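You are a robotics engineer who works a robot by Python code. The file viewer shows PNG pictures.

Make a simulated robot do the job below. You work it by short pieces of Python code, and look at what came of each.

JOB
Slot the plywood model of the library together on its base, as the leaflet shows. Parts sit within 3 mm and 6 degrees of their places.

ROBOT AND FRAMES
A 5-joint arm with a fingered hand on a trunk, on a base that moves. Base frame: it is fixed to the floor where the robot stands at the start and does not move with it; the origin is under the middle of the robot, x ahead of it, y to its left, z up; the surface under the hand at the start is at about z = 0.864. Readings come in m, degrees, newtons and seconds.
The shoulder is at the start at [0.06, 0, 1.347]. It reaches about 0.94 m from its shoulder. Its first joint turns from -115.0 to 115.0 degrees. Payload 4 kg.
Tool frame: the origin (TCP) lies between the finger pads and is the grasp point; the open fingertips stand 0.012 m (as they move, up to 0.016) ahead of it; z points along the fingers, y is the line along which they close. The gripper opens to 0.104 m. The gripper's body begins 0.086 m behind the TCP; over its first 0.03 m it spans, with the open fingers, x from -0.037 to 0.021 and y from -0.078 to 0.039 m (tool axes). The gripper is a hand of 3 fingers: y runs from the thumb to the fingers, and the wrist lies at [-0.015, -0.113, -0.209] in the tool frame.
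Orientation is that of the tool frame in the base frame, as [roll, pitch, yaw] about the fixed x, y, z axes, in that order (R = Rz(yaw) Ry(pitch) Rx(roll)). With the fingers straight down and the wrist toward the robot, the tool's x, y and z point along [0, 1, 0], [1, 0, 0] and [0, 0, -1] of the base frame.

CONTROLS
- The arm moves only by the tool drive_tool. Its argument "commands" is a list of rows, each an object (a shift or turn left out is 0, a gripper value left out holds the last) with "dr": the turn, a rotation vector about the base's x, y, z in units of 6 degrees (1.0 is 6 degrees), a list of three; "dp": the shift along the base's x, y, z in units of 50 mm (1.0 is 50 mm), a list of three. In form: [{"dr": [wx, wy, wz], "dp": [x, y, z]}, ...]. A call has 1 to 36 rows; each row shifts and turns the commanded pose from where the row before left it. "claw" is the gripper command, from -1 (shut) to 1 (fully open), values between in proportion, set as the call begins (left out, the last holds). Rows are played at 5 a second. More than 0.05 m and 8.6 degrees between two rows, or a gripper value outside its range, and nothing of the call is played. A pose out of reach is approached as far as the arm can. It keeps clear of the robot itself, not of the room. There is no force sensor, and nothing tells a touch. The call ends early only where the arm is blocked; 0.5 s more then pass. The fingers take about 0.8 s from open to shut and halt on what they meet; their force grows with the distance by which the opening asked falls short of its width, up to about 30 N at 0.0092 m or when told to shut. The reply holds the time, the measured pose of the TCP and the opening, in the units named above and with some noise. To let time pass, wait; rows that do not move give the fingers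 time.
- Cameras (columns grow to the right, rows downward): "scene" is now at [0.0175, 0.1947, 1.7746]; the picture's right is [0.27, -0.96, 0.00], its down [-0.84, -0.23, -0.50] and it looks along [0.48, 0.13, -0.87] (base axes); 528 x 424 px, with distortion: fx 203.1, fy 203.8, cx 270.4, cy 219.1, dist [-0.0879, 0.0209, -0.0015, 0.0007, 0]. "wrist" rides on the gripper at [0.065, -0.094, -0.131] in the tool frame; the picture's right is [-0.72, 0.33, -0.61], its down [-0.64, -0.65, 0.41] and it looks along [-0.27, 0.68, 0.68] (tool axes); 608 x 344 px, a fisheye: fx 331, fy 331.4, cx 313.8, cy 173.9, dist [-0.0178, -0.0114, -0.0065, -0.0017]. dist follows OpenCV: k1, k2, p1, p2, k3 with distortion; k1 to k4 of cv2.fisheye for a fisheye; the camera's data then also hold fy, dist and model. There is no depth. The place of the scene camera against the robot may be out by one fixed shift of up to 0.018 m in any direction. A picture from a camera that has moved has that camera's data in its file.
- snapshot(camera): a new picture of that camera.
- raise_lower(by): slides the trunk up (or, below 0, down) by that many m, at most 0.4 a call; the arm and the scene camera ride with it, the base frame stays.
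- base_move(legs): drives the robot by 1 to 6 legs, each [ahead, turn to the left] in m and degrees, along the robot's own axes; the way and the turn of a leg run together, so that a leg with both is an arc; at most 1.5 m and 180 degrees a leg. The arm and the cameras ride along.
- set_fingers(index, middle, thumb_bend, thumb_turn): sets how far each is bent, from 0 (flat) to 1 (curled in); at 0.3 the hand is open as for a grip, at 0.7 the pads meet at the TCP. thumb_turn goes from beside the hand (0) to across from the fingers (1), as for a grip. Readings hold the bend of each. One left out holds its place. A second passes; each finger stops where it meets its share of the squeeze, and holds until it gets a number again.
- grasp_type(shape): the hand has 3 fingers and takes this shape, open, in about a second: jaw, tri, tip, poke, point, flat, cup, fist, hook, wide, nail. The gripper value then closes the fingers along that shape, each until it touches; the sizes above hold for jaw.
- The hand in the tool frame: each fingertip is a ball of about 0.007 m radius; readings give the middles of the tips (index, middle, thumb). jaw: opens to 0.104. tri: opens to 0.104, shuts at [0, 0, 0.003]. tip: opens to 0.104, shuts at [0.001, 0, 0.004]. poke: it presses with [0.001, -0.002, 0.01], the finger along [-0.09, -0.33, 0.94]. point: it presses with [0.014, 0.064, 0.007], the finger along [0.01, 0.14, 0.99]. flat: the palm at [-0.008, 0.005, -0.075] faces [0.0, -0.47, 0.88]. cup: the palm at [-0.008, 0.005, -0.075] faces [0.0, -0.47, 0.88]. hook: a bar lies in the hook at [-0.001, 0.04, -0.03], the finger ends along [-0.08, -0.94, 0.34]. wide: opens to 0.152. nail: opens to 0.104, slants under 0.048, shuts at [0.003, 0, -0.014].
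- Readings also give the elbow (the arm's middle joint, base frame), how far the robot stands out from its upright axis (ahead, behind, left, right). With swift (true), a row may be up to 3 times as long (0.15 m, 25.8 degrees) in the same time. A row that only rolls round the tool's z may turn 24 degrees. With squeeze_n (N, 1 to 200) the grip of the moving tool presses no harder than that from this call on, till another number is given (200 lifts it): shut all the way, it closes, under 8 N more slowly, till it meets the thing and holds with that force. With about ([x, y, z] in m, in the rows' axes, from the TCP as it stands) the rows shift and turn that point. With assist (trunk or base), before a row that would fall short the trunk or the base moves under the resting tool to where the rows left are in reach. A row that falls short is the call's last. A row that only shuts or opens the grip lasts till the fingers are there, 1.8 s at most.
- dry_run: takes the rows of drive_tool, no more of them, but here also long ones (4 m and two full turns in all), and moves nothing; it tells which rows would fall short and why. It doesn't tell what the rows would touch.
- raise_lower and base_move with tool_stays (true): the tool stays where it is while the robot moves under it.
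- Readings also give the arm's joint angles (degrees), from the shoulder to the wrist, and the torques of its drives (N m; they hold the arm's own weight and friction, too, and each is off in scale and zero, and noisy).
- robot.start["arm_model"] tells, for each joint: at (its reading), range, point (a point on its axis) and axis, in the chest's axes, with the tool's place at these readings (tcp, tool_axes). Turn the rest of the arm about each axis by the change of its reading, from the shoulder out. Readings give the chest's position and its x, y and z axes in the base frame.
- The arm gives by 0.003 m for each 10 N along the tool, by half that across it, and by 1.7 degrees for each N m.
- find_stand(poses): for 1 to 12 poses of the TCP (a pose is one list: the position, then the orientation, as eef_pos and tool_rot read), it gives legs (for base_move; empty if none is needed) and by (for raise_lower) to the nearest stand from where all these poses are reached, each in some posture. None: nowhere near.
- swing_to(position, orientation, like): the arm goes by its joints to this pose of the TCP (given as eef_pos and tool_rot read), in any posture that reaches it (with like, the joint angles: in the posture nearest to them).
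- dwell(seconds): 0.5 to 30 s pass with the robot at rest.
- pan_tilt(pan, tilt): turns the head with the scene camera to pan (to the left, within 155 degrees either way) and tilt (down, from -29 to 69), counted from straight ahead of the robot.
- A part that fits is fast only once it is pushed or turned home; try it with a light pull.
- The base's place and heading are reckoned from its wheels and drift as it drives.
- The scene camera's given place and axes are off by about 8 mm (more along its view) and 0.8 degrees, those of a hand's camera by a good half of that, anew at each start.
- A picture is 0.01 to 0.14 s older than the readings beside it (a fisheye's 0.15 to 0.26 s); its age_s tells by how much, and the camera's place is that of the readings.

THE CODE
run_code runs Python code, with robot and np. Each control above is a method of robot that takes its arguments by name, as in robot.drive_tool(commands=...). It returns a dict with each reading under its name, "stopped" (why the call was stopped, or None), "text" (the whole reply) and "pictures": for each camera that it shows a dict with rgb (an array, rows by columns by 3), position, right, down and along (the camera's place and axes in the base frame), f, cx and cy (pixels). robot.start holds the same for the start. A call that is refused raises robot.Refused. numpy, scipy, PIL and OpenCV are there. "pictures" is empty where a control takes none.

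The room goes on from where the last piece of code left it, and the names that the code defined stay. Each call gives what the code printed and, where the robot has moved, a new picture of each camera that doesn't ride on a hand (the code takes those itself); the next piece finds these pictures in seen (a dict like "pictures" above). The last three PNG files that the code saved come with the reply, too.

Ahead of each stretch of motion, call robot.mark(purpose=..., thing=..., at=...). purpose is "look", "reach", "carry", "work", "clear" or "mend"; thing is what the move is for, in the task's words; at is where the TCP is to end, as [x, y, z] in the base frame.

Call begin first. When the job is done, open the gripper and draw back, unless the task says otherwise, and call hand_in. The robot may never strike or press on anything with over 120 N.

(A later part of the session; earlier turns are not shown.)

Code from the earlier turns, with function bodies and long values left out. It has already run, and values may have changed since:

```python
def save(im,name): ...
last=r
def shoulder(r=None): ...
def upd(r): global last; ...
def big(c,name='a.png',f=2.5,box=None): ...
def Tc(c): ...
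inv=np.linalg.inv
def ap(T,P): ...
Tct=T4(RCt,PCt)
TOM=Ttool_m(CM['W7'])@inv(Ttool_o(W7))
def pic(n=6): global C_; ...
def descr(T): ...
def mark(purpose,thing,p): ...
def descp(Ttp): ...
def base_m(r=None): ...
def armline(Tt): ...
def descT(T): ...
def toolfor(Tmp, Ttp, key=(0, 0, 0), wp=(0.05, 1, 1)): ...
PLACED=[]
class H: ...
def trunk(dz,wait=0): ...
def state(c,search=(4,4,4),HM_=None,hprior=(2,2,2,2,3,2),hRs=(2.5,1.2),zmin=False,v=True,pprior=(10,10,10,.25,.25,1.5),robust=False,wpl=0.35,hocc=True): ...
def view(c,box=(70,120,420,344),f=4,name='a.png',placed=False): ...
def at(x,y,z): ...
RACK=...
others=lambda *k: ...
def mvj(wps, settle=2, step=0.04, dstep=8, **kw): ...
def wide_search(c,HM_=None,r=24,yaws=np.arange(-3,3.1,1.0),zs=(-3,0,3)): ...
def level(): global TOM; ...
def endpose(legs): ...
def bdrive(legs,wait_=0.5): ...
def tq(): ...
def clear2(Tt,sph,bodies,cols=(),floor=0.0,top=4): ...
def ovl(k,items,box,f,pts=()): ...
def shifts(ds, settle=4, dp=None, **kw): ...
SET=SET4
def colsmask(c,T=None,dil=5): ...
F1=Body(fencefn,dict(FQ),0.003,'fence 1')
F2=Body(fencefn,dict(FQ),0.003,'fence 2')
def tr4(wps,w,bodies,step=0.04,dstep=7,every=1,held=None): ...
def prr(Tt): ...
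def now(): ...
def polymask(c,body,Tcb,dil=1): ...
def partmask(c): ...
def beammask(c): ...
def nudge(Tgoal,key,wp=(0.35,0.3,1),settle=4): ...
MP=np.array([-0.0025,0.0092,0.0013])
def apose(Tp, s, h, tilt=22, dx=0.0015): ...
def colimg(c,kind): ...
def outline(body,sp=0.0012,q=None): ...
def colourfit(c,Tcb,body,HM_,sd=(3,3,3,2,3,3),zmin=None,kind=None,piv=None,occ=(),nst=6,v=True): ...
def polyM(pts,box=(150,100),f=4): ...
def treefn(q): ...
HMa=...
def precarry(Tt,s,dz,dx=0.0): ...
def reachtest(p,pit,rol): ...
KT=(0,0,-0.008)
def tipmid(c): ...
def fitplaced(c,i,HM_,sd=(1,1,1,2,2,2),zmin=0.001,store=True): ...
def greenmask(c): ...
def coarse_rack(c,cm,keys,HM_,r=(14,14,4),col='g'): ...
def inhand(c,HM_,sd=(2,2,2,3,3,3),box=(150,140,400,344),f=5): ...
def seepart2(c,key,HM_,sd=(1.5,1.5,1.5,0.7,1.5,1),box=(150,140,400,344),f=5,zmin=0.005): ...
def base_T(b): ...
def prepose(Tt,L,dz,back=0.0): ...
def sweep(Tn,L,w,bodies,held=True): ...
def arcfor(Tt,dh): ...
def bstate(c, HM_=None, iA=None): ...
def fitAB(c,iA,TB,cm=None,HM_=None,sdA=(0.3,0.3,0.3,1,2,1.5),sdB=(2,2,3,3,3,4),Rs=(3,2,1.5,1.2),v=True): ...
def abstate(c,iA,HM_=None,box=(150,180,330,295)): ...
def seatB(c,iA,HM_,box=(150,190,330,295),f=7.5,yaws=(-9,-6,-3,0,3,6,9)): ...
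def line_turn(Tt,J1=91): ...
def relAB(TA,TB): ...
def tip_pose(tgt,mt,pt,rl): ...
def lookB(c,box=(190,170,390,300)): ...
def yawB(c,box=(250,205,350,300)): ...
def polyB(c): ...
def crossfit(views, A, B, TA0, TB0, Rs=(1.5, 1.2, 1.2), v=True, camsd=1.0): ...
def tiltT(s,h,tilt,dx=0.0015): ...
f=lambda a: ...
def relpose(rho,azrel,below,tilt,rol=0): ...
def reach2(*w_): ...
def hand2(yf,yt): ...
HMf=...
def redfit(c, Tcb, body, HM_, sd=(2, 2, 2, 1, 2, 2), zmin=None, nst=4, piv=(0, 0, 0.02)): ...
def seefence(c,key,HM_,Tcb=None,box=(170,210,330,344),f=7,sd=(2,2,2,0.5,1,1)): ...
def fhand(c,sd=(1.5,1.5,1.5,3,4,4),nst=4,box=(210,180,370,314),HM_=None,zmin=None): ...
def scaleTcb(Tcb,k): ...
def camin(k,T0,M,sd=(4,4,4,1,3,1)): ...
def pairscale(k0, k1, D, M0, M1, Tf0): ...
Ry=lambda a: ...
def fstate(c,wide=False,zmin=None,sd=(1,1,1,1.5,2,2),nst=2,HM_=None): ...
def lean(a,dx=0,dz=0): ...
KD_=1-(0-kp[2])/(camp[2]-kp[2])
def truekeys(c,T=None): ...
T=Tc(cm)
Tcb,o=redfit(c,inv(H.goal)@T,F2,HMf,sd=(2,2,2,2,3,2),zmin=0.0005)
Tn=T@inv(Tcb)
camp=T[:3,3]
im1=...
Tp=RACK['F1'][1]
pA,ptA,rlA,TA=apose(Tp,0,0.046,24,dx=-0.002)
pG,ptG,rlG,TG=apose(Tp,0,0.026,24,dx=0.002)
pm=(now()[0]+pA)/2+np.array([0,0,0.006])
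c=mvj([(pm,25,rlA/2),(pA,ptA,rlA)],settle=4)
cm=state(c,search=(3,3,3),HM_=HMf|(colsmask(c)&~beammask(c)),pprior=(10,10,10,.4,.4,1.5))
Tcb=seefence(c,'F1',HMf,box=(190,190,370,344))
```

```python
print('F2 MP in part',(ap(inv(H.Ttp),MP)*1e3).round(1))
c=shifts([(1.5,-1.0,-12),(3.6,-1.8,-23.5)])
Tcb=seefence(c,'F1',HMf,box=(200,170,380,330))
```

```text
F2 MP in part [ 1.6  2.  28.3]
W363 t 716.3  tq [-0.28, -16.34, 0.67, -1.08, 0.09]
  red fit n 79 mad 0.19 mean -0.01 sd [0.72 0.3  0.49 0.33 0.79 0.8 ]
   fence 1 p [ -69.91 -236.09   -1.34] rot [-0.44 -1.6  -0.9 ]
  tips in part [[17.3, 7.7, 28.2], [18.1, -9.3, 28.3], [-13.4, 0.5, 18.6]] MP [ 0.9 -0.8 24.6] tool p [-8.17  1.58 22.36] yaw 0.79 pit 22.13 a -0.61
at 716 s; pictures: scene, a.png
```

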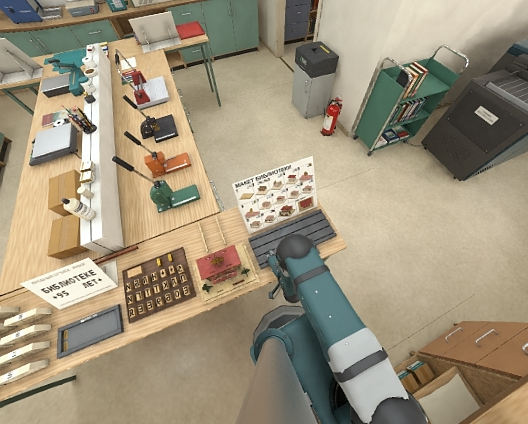

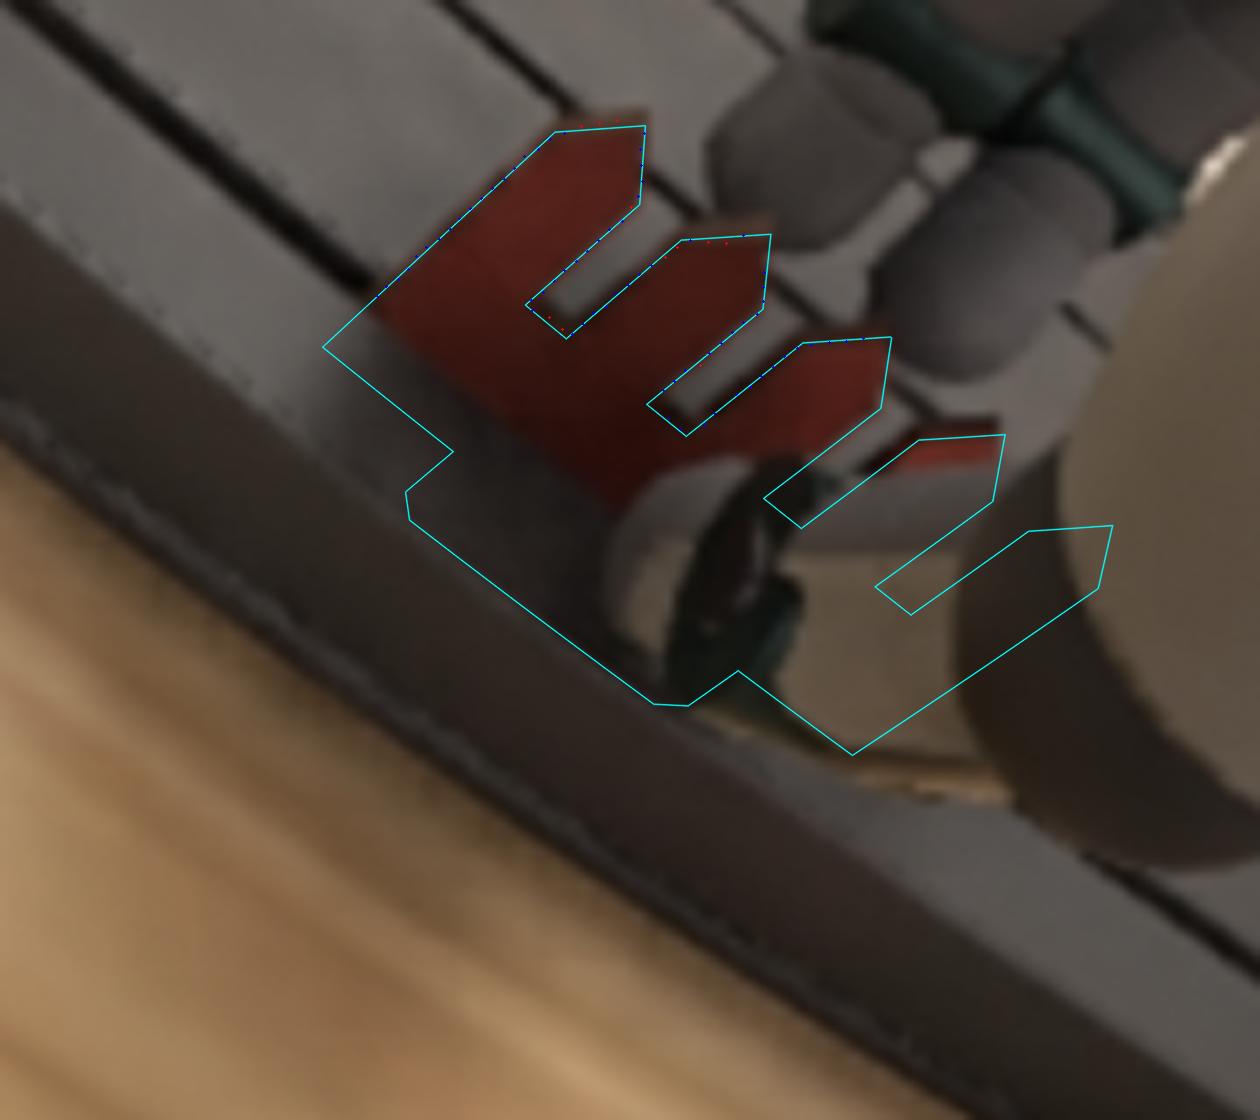

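```python
t0=tq()
r=upd(robot.set_fingers(index=0.665,middle=0.66,thumb_bend=0.765)); c=pic(); print(r['bend'],r['fingertips'],tq()-t0)
Tcb=seefence(c,'F1',HMa,box=(200,170,380,330),sd=(2,2,2,1,2,2))
```

```text
[0.65, 0.64, 0.74, 1.0] [[0.006, 0.0143, 0.004], [-0.0109, 0.013, 0.0043], [0.0008, 0.0004, 0.0003]] [-0.32  1.81  0.57  0.53 -0.04]
  red fit n 60 mad 0.11 mean 0.02 sd [0.84 0.33 0.7  0.48 1.26 0.81]
   fence 1 p [ -70.01 -237.86   -2.13] rot [-0.72 -3.57 -1.16]
  tips in part [[7.3, 8.3, 24.7], [6.4, -8.6, 24.1], [-6.9, 2.9, 23.4]] MP [ 1.7 -0.3 25.5] tool p [-7.41  2.07 23.55] yaw 0.93 pit 20.19 a -0.44
at 718 s; pictures: scene, a.png
```

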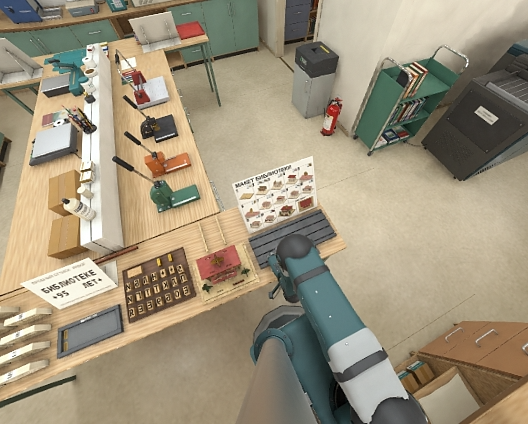

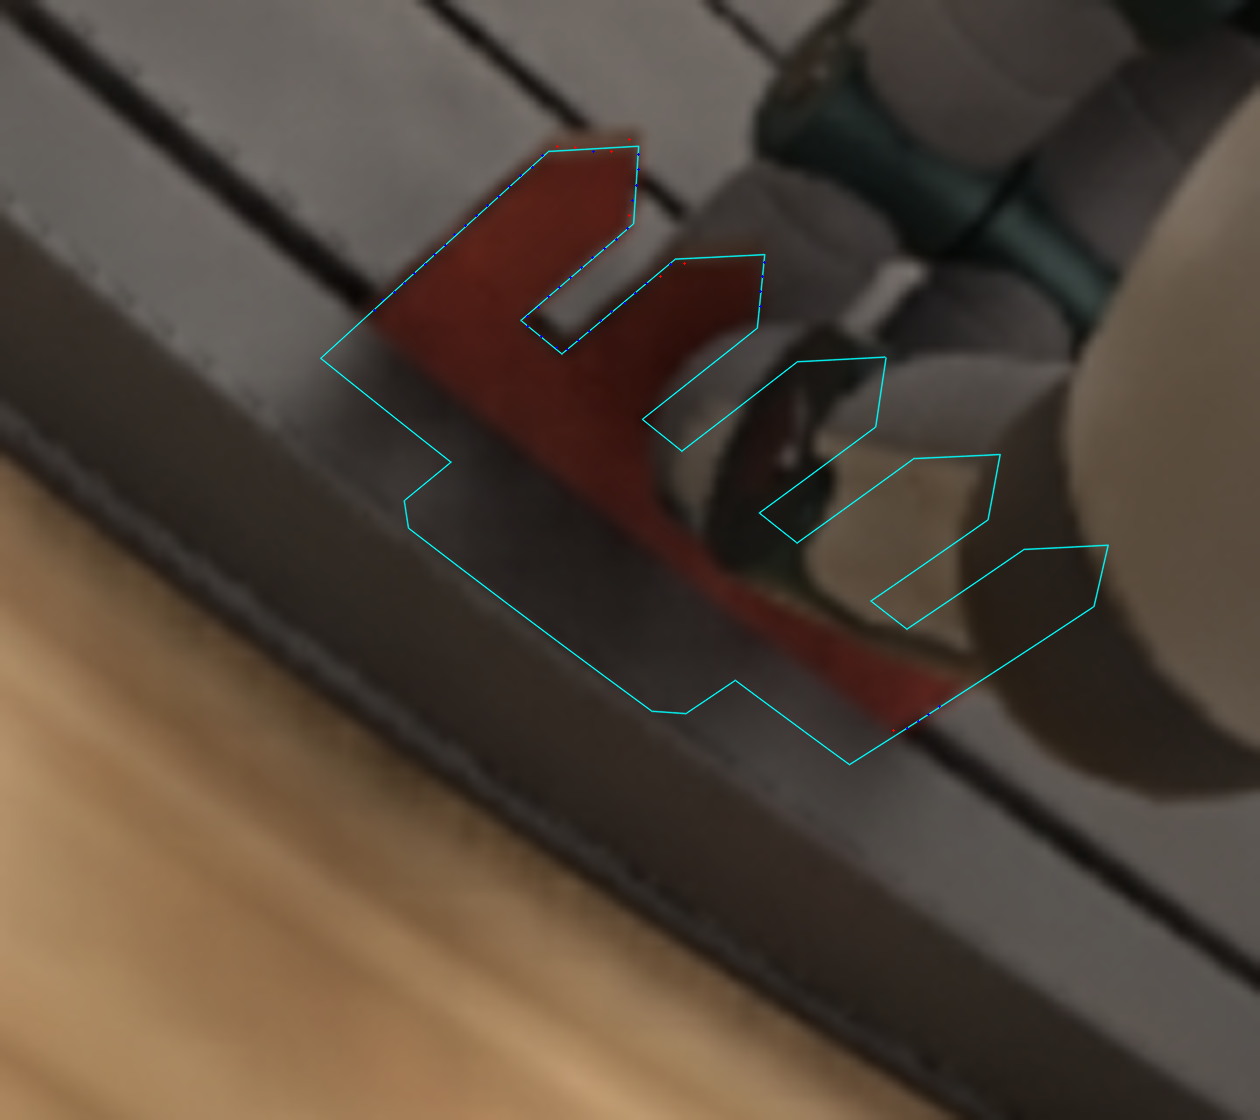

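```python
print(last['trunk travel left (down, up)'])
H.body=F1; H.Tcb=Tcb; H.goal=at(-0.10987,0.048,0); H.Ttp=Tct@inv(H.Tcb); print(descp(H.Ttp))
mark('carry','left fence',np.array([-0.117,0.050,0.022]))
c=trunk(20); print(last['bend'],tq()-t0)
fhand(c,box=(200,170,380,330))
```

```text
[-0.967, 0.023]
in hand (fwd,left,up) [ -1.21  -2.   -24.66] rot xyz [ 0.27 20.19 -0.85]
W365 t 718.5   trunk 20 read 16.8 dJ [ 0.  -0.2  0.3 -0.1  0. ] tq [-0.07, -16.59, 1.04, -1.12, 0.09]
[0.64, 0.67, 0.74, 1.0] [ 0.21 -0.25  0.37 -0.04  0.  ]
  red fit n 129 mad 0.18 mean 0.03 sd [0.46 0.06 0.22 0.19 0.53 0.43]
   in hand (fwd,left,up) [ -3.43   0.62 -23.15] rot xyz [  0.63  23.56 -15.18]
  tips in part [[6.7, 8.4, 23.2], [8.5, -8.6, 24.4], [-5.1, 3.0, 24.6]] mid 1.27
at 718 s; pictures: scene, a.png
```

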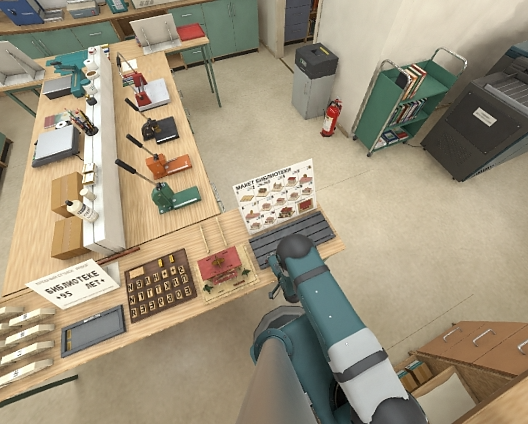

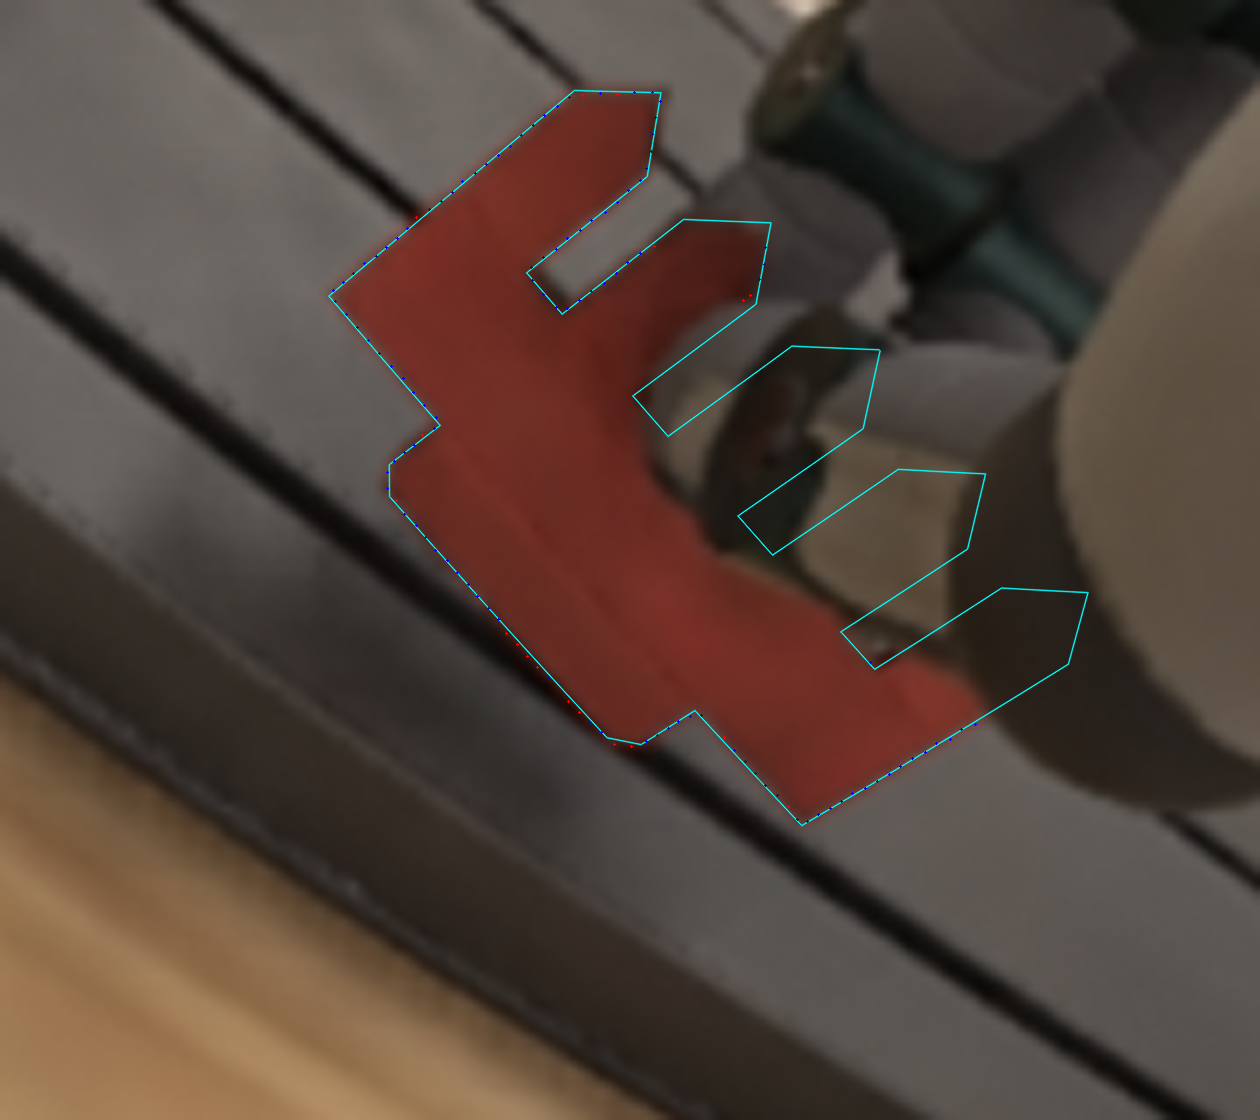

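```python
c=pic(); fhand(c,box=(200,170,380,330),nst=0); print(last['bend'],last['fingertips'])
level(); Bd=H.body; msk=partmask(c); H.body=None
cm=state(c,search=(3,3,3),HM_=HMa|msk|(colsmask(c)&~beammask(c)),pprior=(10,10,10,.4,.4,1.5)); H.body=Bd
print(base_m(), ap(TOM,shoulder()))
for a in (-5,-6,-7):
    Tt=lean(a,0.003,0.0)@inv(H.Ttp); w_,d_=armline(Tt); print(a,descr(Tt),'az %.1f'%np.degrees(np.arctan2(d_[1],d_[0])),w_.round(4),clear2(Tt,hand2(0.0134,0.002),PLACED,SET,top=3),clear2(Tt,hand2(0.010,0.002),PLACED,SET,top=1))
```

```text
red fit n 129 mad 0.16 mean 0.03 sd [0.45 0.06 0.24 0.2  0.54 0.43]
   in hand (fwd,left,up) [ -3.43   0.63 -23.14] rot xyz [  0.63  23.37 -15.22]
  tips in part [[6.8, 8.4, 23.2], [8.6, -8.6, 24.4], [-5.0, 3.0, 24.6]] mid 1.35
[0.64, 0.67, 0.74, 1.0] [[0.0055, 0.0138, 0.0049], [-0.0114, 0.0115, 0.0038], [0.0032, 0.0025, -0.0013]]
  scene plate:21/0.13 front wall:40/0.27 back wall:38/1.16 side wall R:60/0.23 tree A2:207/0.18 tree B1:152/0.30 fence 2:97/0.22 e [ 0.83  0.67 -1.88 -0.22  0.23 -0.1 ] sd [0.29 0.22 0.33 0.12 0.15 0.08]
  tool p [ -78.77 -233.26   41.23] yaw 0.16 pit 23.77 a -1.12  vis-read [1.4 1.  1.7]
(np.float64(-0.5470834534977235), np.float64(-0.1817648768007184), np.float64(-85.63801155379754)) [-0.5425 -0.2416  0.5984]
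-5 p [-115.43   47.29   22.  ] yaw 16.92 pit 27.78 a -5.55 az 12.0 [-0.3065 -0.0054] [(2.2, 'beam', 'middle'), (11.0, 'col3', 'middle'), (12.8, 'floor', 'thumb')] [(3.9, 'beam', 'middle')]
-6 p [-115.95   47.29   21.85] yaw 17.08 pit 28.74 a -5.88 az 11.9 [-0.3093 -0.0054] [(3.4, 'beam', 'middle'), (12.3, 'col3', 'middle'), (12.7, 'floor', 'thumb')] [(5.1, 'beam', 'middle')]
-7 p [-116.47   47.29   21.68] yaw 17.24 pit 29.69 a -6.22 az 11.8 [-0.3121 -0.0054] [(4.7, 'beam', 'middle'), (12.6, 'floor', 'thumb'), (13.6, 'col3', 'middle')] [(6.4, 'beam', 'middle')]
at 718 s; pictures: a.png
```

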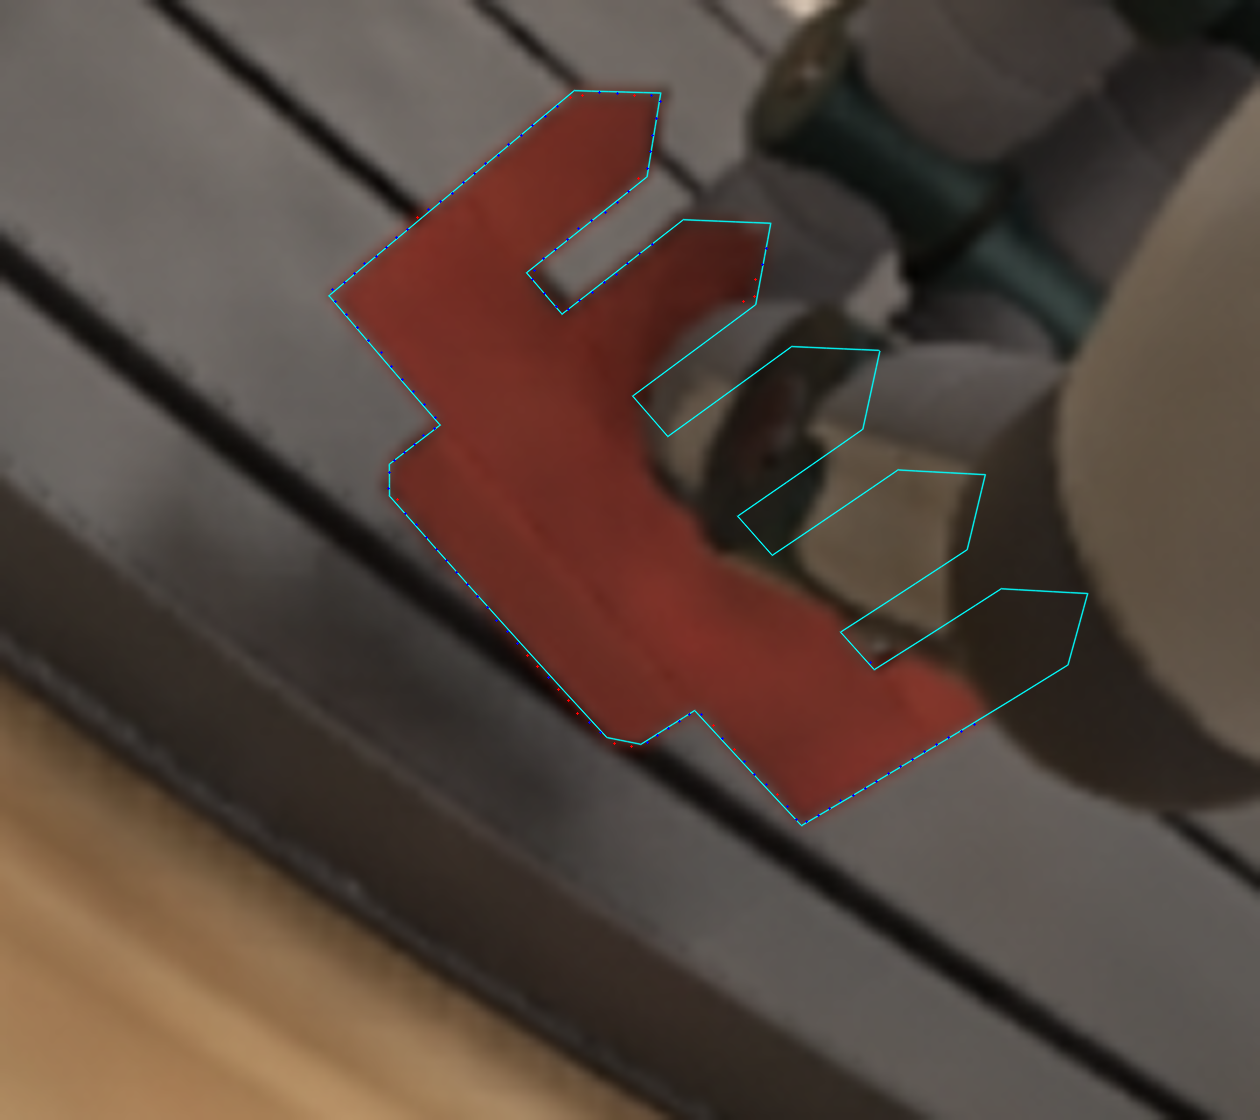

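```python
Tt=lean(-6,0.002,0.0125)@inv(H.Ttp); w_,d_=armline(Tt)
Sb=inv(base_T(base_m()))@np.r_[ap(TOM,shoulder()),1]
def offl(s,t=5.0):
    S=(base_T(endpose([(s,t)]))@Sb)[:2]; v=w_-S; return d_[0]*v[1]-d_[1]*v[0], v@d_
from scipy.optimize import brentq
s=brentq(lambda s:offl(s)[0],-0.4,0); L=[(s,5.0)]; print(s,offl(s),endpose(L))
Tn,pt,rl=prepose(Tt,L,0.034,back=0.038); print(descr(Tn),pt,rl)
p0=now()[0]; print(now())
wps=[(p0+np.array([-0.012,0,0.016]),25,-2),(Tn[:3,3],pt,rl)]
rows=tr4(wps,0.016,others('F1'),held=F1)
sweep(Tn,L,0.016,others('F1'))
```

```text
-0.1842803145841678 (np.float64(-6.938893903907228e-18), np.float64(0.25451636971574687)) [ -0.5691   0.0011 -80.638 ]
p [-130.36 -179.79   68.35] yaw 12.08 pit 28.74 a -5.88 28.716915968593334 -5.965772456956932
(array([-0.0788, -0.2333,  0.0412]), np.float64(23.560616803855986), np.float64(-1.4356604187666617))
0 p [ -90.77 -233.26   57.23] yaw 0.69 pit 25.20 a -1.71 wd 0.477 [(36.5, 'floor', 'thumb')] [(21.3, 'floor', 'part')]
1 p [-110.57 -206.53   62.79] yaw 6.17 pit 27.00 a -3.78 wd 0.465 [(41.6, 'floor', 'thumb')] [(27.4, 'floor', 'part')]
2 p [-130.36 -179.79   68.35] yaw 12.04 pit 28.73 a -5.99 wd 0.456 [(46.8, 'floor', 'thumb')] [(33.5, 'floor', 'part')]
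every row is in reach
  sweep (16.9, 'fence 2', 'part') leaflet 0.270
at 718 s; pictures: scene
```

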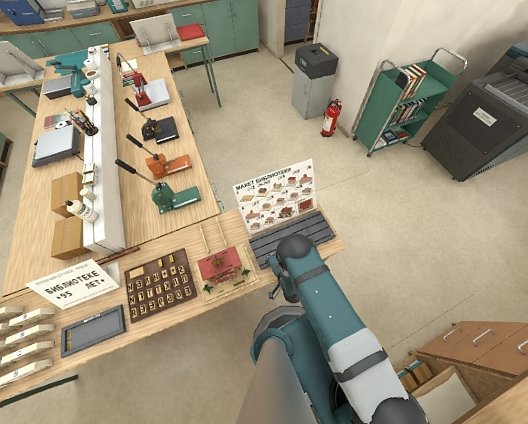

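```python
Tn,pt,rl=prepose(Tt,L,0.034,back=0.043)
mark('carry','left fence',(lean(-6,0.002,0.0)@inv(H.Ttp))[:3,3])
c=mvj([(p0+np.array([-0.012,0,0.016]),25,-2),(Tn[:3,3],pt,rl)],settle=0,dstep=7)
c=bdrive(L)
fhand(c,box=(200,170,380,330),nst=2); print(last['bend'],last['fingertips'])
big(c,'b.png',f=2)
```

```text
W367 t 719.5   open 0.0 J [-92.2, 94.9, 111.8, -92.5, -6.2]
W368 t 721.8   base [ -0.5454  -0.1799 -85.6384] -> [ -0.5656   0.0016 -80.7805]
  red fit n 118 mad 0.19 mean 0.07 sd [0.46 0.06 0.24 0.23 0.52 0.44]
   in hand (fwd,left,up) [ -2.89   0.65 -23.43] rot xyz [  0.42  21.31 -16.31]
  tips in part [[6.9, 8.4, 23.0], [9.1, -8.5, 24.2], [-4.8, 2.8, 24.8]] mid 1.61
[0.64, 0.67, 0.73, 1.0] [[0.0055, 0.0138, 0.0049], [-0.0114, 0.0115, 0.0038], [0.0032, 0.0025, -0.0013]]
at 722 s; pictures: scene, a.png, b.png
```

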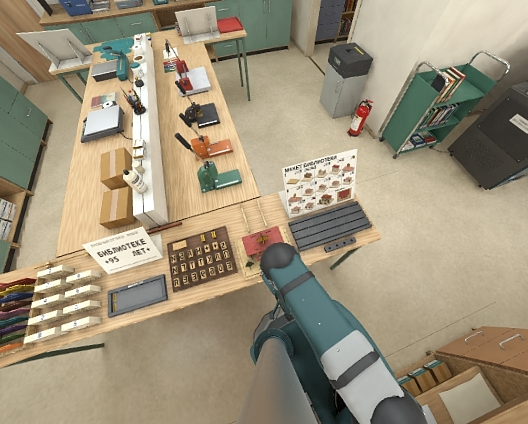

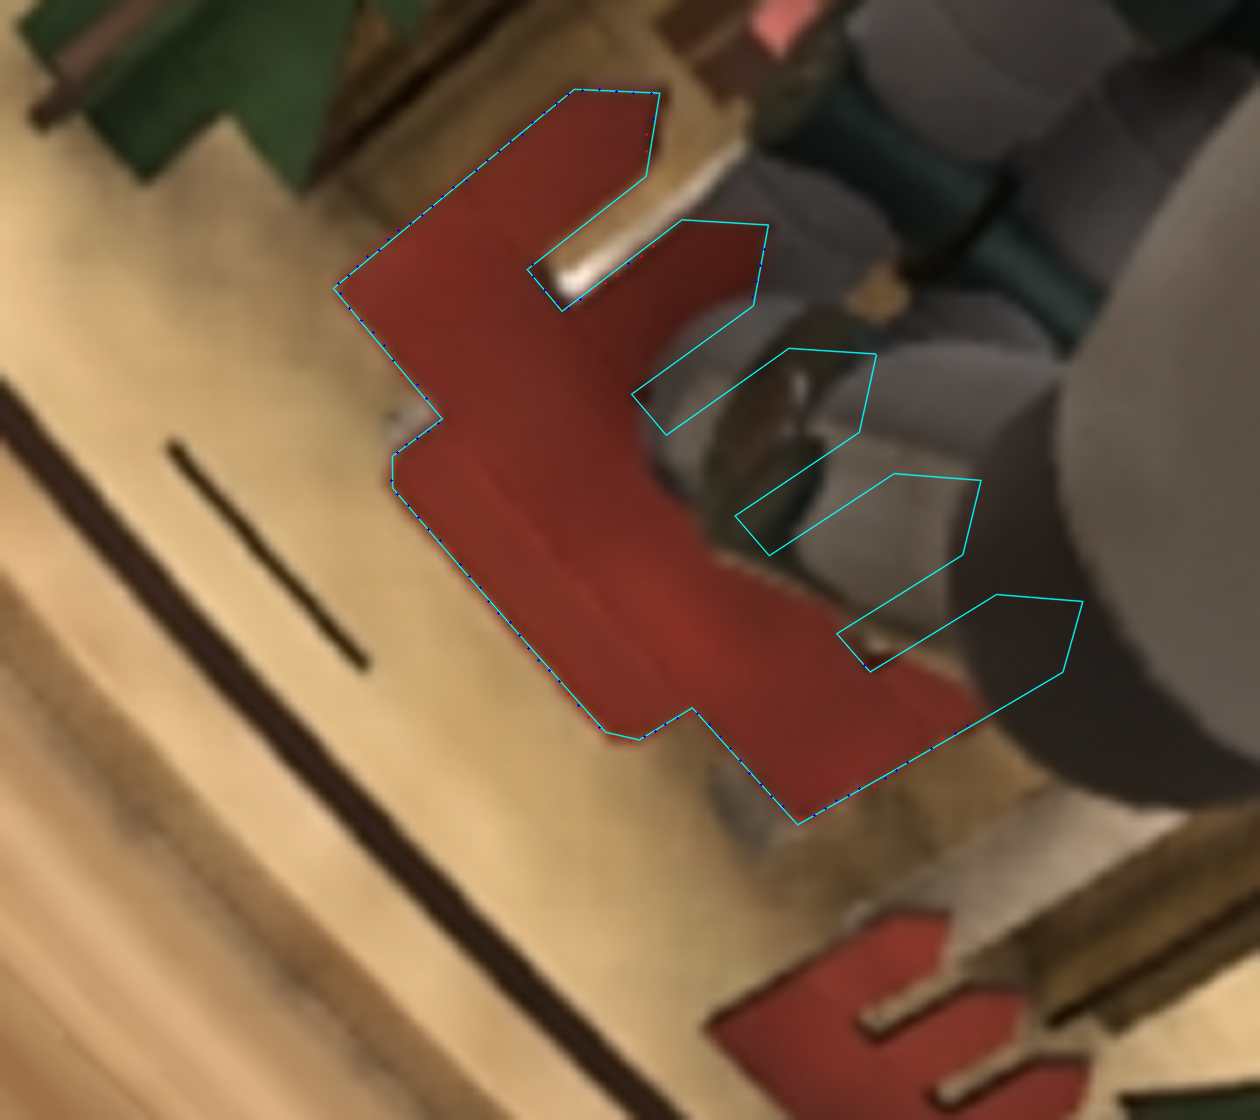

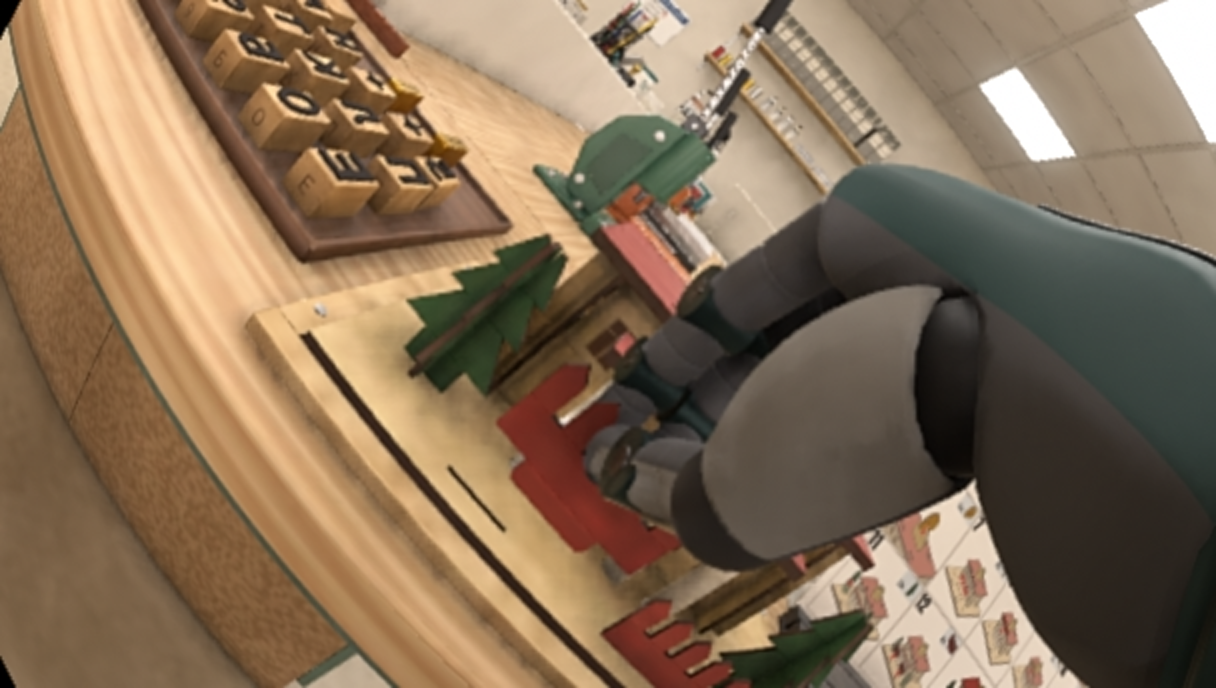

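```python
e=fstate(c,wide=True,nst=0); truekeys(c); print(base_m())
for a in (-6,-7):
    Th,err=toolfor(lean(a,0.002,0.0125),H.Ttp,KT,(0.2,0.5,1)); print(a,descr(Th),err.round(2),prr(Th))
    for dz in (0,-5,-10.5):
        T1=at(0.001,0,dz*1e-3)@Th; print('  ',dz,clear2(T1,hand2(0.0134,0.002),PLACED,SET,top=2),clear2(T1,hand2(0.0105,0.002),PLACED,SET,top=1))
view(c,box=(150,80,450,344),f=4.5,placed=True)
```

```text
red fit n 118 mad 0.19 mean 0.06 sd [0.41 0.06 0.24 0.23 0.49 0.42]
  wide 300 350 -1.0 [ 6. -3.  0.]
  base [ -0.5656   0.0016 -80.7805] -> [ -0.5696   0.0015 -80.8403]
  scene plate:56/0.11 front wall:89/0.12 side wall L:117/0.35 side wall R:60/0.64 roof:89/0.28 beam:34/0.79 tree A1:123/0.25 tree A2:75/0.22 tree B2:106/0.43 tree B1:31/0.18 fence 2:66/1.00 e [-1.34 -0.24 -0.17 -0.23  0.19  0.03] sd [0.26 0.18 0.2  0.1  0.14 0.15]
  tool p [-158.23   36.61   68.49] yaw 16.74 pit 28.68 a -6.11  vis-read [ 0.1  0.1 -0.2]
   in hand (fwd,left,up) [ -2.82   0.6  -23.56] rot xyz [  0.38  21.38 -16.39]  PART vs goal p [-39.39 -10.69  46.53] rot [ 0.06 -7.99 -1.57]
  tips in part [[6.7, 8.4, 23.1], [8.9, -8.5, 24.2], [-4.9, 2.8, 24.9]] mid 1.46
   keys [[-37.9, -10.7, 46.65], [-38.66, -10.69, 46.57]]
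   true keys [[-41.31, -10.31, 48.52], [-42.06, -9.71, 48.44]]
(np.float64(-0.5700214973554175), np.float64(0.0016590206608722222), np.float64(-80.87478310390321))
-6 p [-116.91   48.08   34.72] yaw 18.61 pit 26.23 a -7.45 [-1.75 -0.04 -0.09] (np.float64(26.388916536651998), np.float64(-7.671374374635669))
   0 [(3.8, 'beam', 'middle'), (13.1, 'col3', 'middle')] [(5.1, 'beam', 'middle')]
   -5 [(3.0, 'beam', 'middle'), (12.3, 'col3', 'middle')] [(4.3, 'beam', 'middle')]
   -10.5 [(1.9, 'beam', 'middle'), (11.5, 'col3', 'middle')] [(3.4, 'beam', 'middle')]
-7 p [-117.44   47.99   34.56] yaw 18.72 pit 27.23 a -7.64 [-1.59 -0.04 -0.08] (np.float64(27.395630960369978), np.float64(-7.7245753957995715))
   0 [(4.9, 'beam', 'middle'), (14.1, 'col3', 'middle')] [(6.2, 'beam', 'middle')]
   -5 [(4.2, 'beam', 'middle'), (13.4, 'col3', 'middle')] [(5.5, 'beam', 'middle')]
   -10.5 [(3.2, 'beam', 'middle'), (12.7, 'col3', 'middle')] [(4.6, 'beam', 'middle')]
at 722 s; pictures: a.png
```

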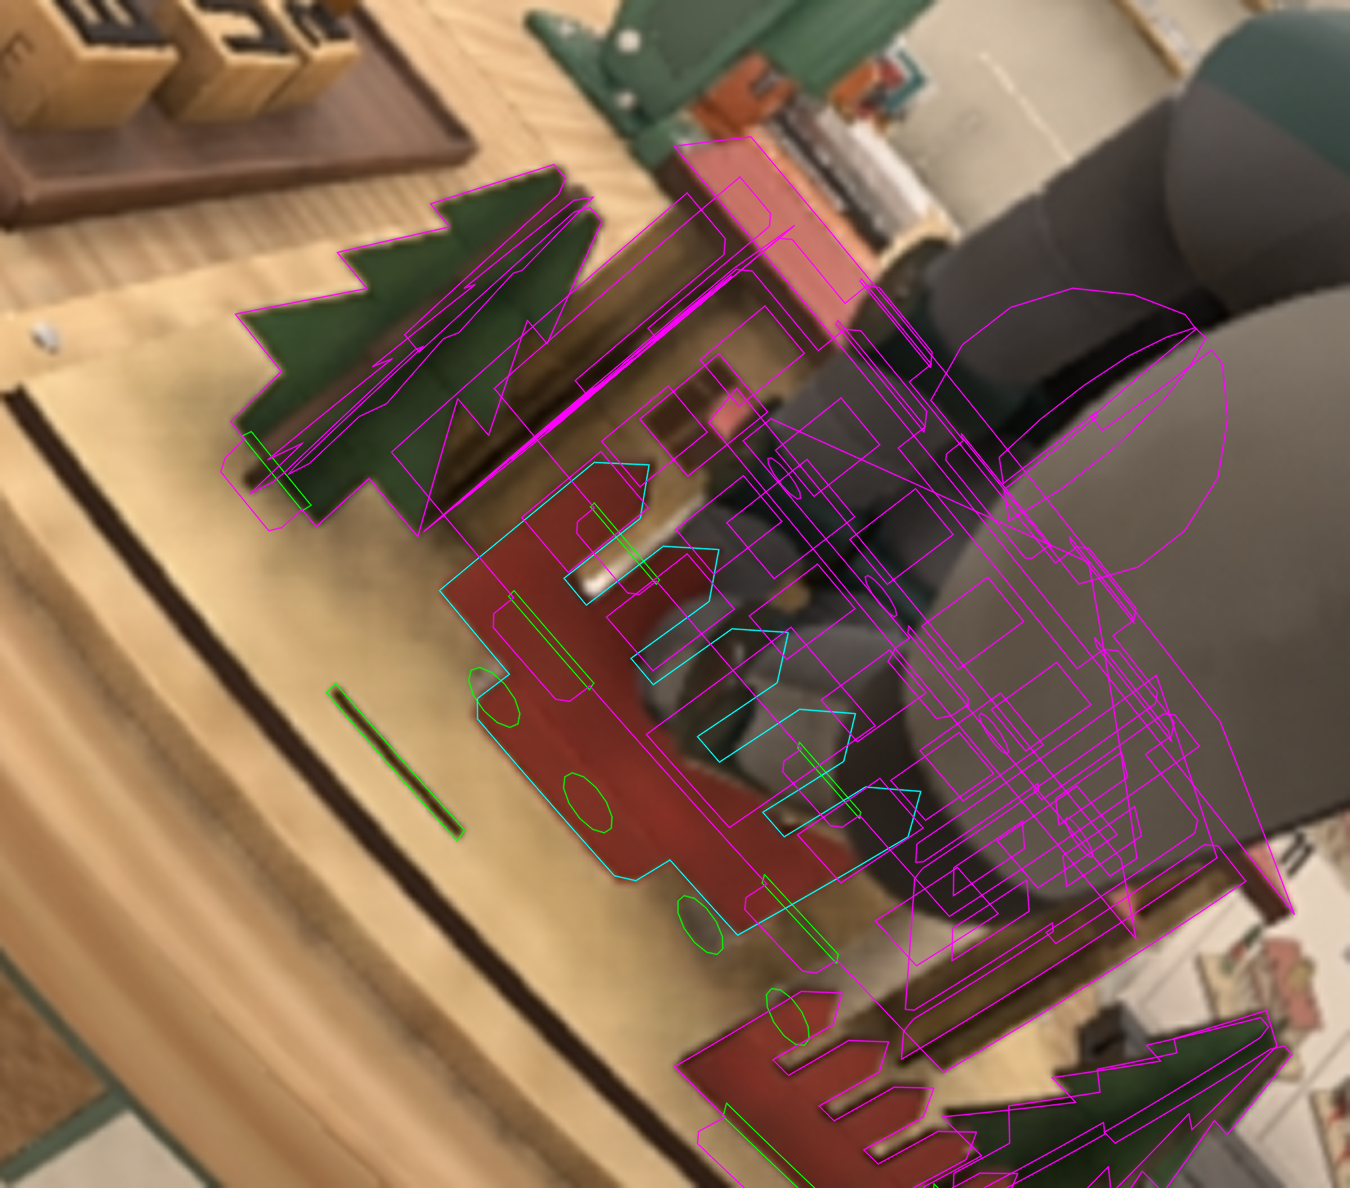

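```python
Th,err=toolfor(lean(-7,0.0027,0.0100),H.Ttp,KT,(0.2,0.5,1)); pt,rl=prr(Th); print(descr(Th),err.round(2))
wps=[(Th[:3,3]+np.array([-0.016,-0.003,0.010]),pt+0.3,rl),(Th[:3,3]+np.array([-0.004,0,0.002]),pt,rl),(Th[:3,3],pt,rl)]
rows=tr4(wps,0.011,others('F1'),held=F1)
```

```text
p [-116.74   48.     32.06] yaw 18.73 pit 27.22 a -7.66 [-1.62 -0.04 -0.08]
0 p [-132.74   45.     42.06] yaw 18.80 pit 27.52 a -7.70 wd 0.485 [(22.4, 'beam', 'middle')] [(10.2, 'floor', 'part')]
1 p [-120.74   48.     34.06] yaw 18.83 pit 27.22 a -7.66 wd 0.497 [(9.1, 'beam', 'middle')] [(2.1, 'floor', 'part')]
2 p [-116.74   48.     32.06] yaw 18.73 pit 27.22 a -7.66 wd 0.501 [(4.8, 'beam', 'middle')] [(0.1, 'floor', 'part')]
every row is in reach
at 722 s; pictures: scene
```

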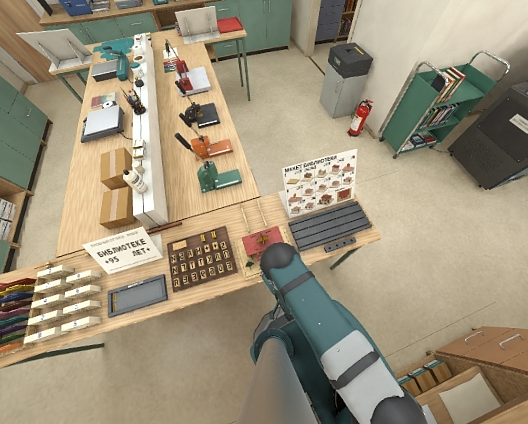

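```python
c=mvj(wps,settle=4,dstep=7); t0=tq()
e=fstate(c,nst=0); truekeys(c); print(last['bend'])
big(c,'a.png',f=4,box=(180,80,420,310))
```

```text
W369 t 723.2   open 0.0 J [-92.7, 97.8, 100.7, -82.8, -7.8]
  red fit n 111 mad 0.23 mean 0.09 sd [0.42 0.06 0.28 0.26 0.55 0.56]
  scene plate:16/0.08 front wall:93/0.14 side wall L:105/0.32 side wall R:61/0.73 roof:51/0.28 beam:40/0.77 tree A1:151/0.28 tree A2:48/0.36 tree B2:127/0.48 tree B1:11/0.18 fence 2:55/0.29 e [-0.65 -0.43 -0.2  -0.44  0.55  0.18] sd [0.19 0.15 0.22 0.08 0.14 0.1 ]
  tool p [-118.1    47.32   32.04] yaw 18.51 pit 27.45 a -7.68 vis-aim [-1.36 -0.68 -0.02] [ 0.06 -0.22 -0.22] vis-read [ 0.5 -0.4  0.4]
   in hand (fwd,left,up) [ -2.82   0.59 -24.04] rot xyz [  0.48  23.09 -17.4 ]  PART vs goal p [ 0.68 -0.47  9.53] rot [-1.45 -5.56 -1.43]
  tips in part [[5.7, 8.6, 23.7], [8.2, -8.3, 25.0], [-5.9, 2.7, 25.2]] mid 0.51
   keys [[1.82, -0.69, 9.24], [1.09, -0.67, 9.91]]
   true keys [[-1.58, -0.31, 11.15], [-2.29, 0.3, 11.81]]
[0.64, 0.67, 0.73, 1.0]
at 723 s; pictures: scene, a.png
```

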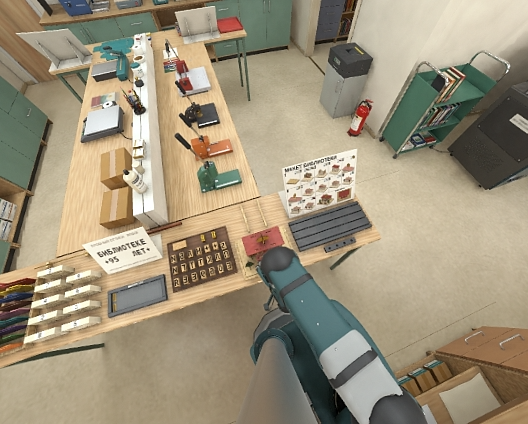

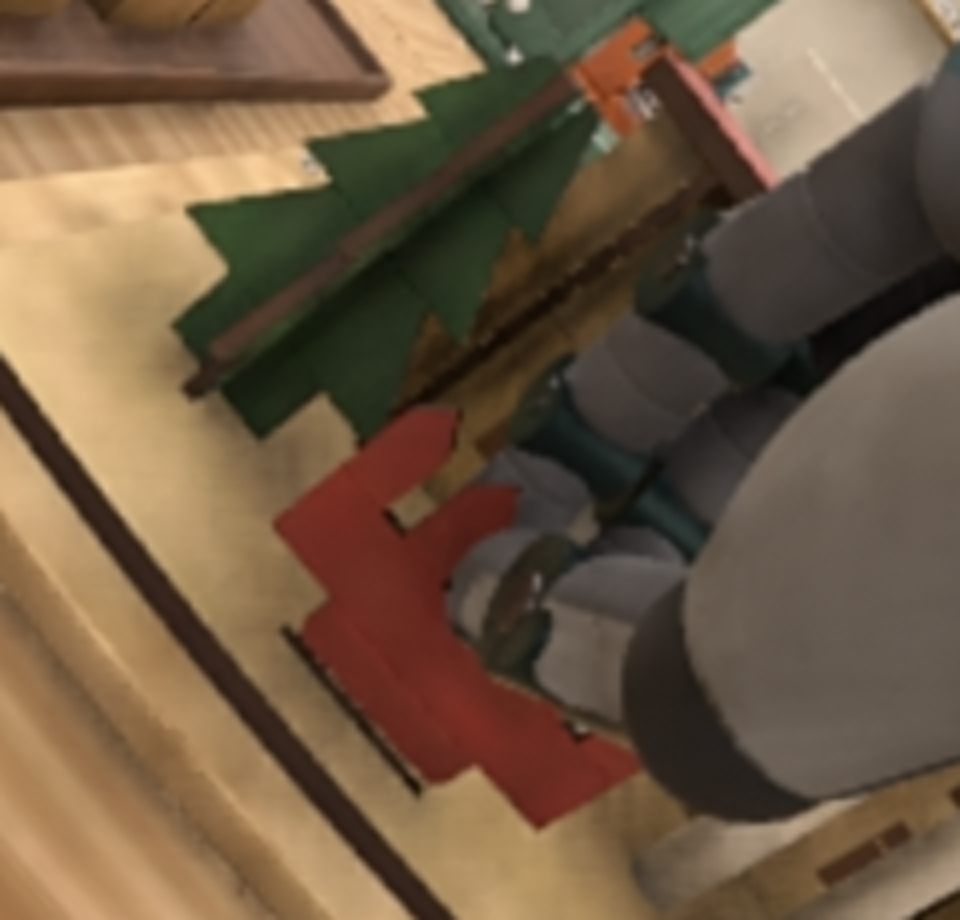

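```python
c=shifts([(2.0,0.0,-1.5)])
e=fstate(c,nst=0); truekeys(c); print(last['bend'],tq()-t0)
big(c,'a.png',f=5,box=(220,160,400,310))
```

```text
W370 t 724.3  tq [-0.35, -15.79, 0.98, -1.09, 0.09]
  red fit n 105 mad 0.14 mean 0.01 sd [0.43 0.05 0.25 0.26 0.52 0.52]
  scene plate:13/0.09 front wall:97/0.18 side wall L:104/0.34 side wall R:62/0.73 roof:42/0.31 beam:36/1.10 tree A1:141/0.24 tree A2:44/0.26 tree B2:124/0.42 tree B1:10/0.28 fence 2:52/0.39 e [-1.7  -0.26  0.45 -0.24  0.36  0.06] sd [0.19 0.16 0.25 0.09 0.17 0.11]
  tool p [-116.71   48.09   29.99] yaw 18.55 pit 27.35 a -7.72 vis-aim [-0.62  0.77 -0.55] [-0.07  0.08  0.07] vis-read [0.6 0.2 1. ]
   in hand (fwd,left,up) [ -2.71   0.52 -23.89] rot xyz [  0.23  22.35 -17.15]  PART vs goal p [2.07 0.24 7.66] rot [-1.72 -6.25 -1.2 ]
  tips in part [[6.0, 8.5, 23.4], [8.4, -8.4, 24.6], [-5.6, 2.7, 25.1]] mid 0.79
   keys [[3.25, -0.02, 7.31], [2.62, 0.0, 8.11]]
   true keys [[-0.15, 0.37, 9.22], [-0.77, 0.98, 10.01]]
[0.64, 0.67, 0.73, 1.0] [-0.02 -0.08 -0.07 -0.01  0.01]
at 724 s; pictures: scene, a.png
```

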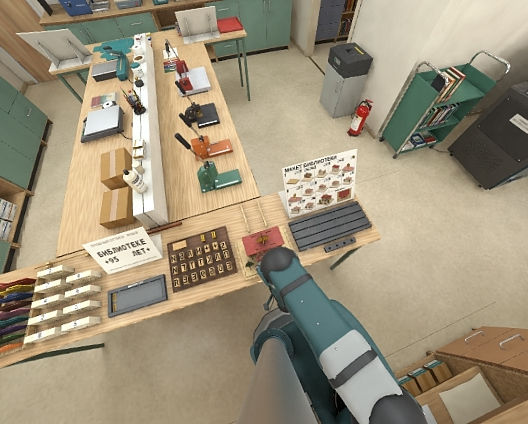

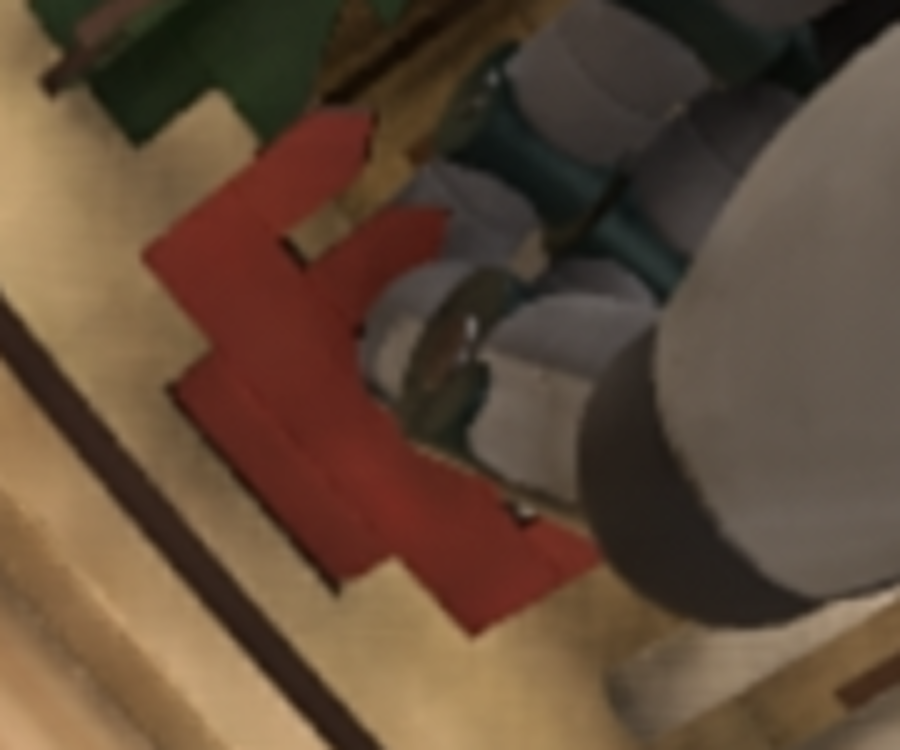

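```python
c=trunk(-3.8,wait=0.5)
e=fstate(c,nst=0,zmin=-0.003); truekeys(c); print(last['bend'],tq()-t0)
big(c,'a.png',f=5,box=(220,160,400,310))
```

```text
W371 t 725.5   trunk -3.8 read -3.3 dJ [ 0.  -0.1  0.1  0.   0. ] tq [-0.33, -15.62, 0.91, -1.09, 0.09]
  red fit n 75 mad 0.16 mean 0.05 sd [0.47 0.06 0.28 0.31 0.76 0.59]
  scene plate:10/0.07 front wall:89/0.20 side wall L:112/0.30 side wall R:57/0.69 roof:51/0.18 beam:27/0.92 tree A1:141/0.25 tree A2:49/0.33 tree B2:134/0.51 tree B1:13/0.19 fence 2:52/0.30 e [-1.56 -0.4  -0.24 -0.32  0.59 -0.04] sd [0.18 0.16 0.19 0.09 0.13 0.11]
  tool p [-116.21   48.16   26.67] yaw 18.55 pit 27.57 a -7.72 vis-aim [0.5  0.06 0.48] [ 0.07 -0.21 -0.  ] vis-read [-0.7  0.2 -0.7]
   in hand (fwd,left,up) [ -2.54   0.38 -23.86] rot xyz [ -0.05  22.07 -16.84]  PART vs goal p [2.82 0.25 4.5 ] rot [-1.95 -6.76 -0.97]
  tips in part [[6.0, 8.4, 23.4], [8.3, -8.4, 24.4], [-5.7, 2.7, 25.0]] mid 0.76
   keys [[4.02, -0.04, 4.09], [3.49, -0.02, 5.02]]
   true keys [[0.61, 0.34, 6.0], [0.09, 0.95, 6.9]]
[0.64, 0.67, 0.73, 1.0] [ 0.    0.09 -0.14 -0.01  0.01]
at 726 s; pictures: scene, a.png
```

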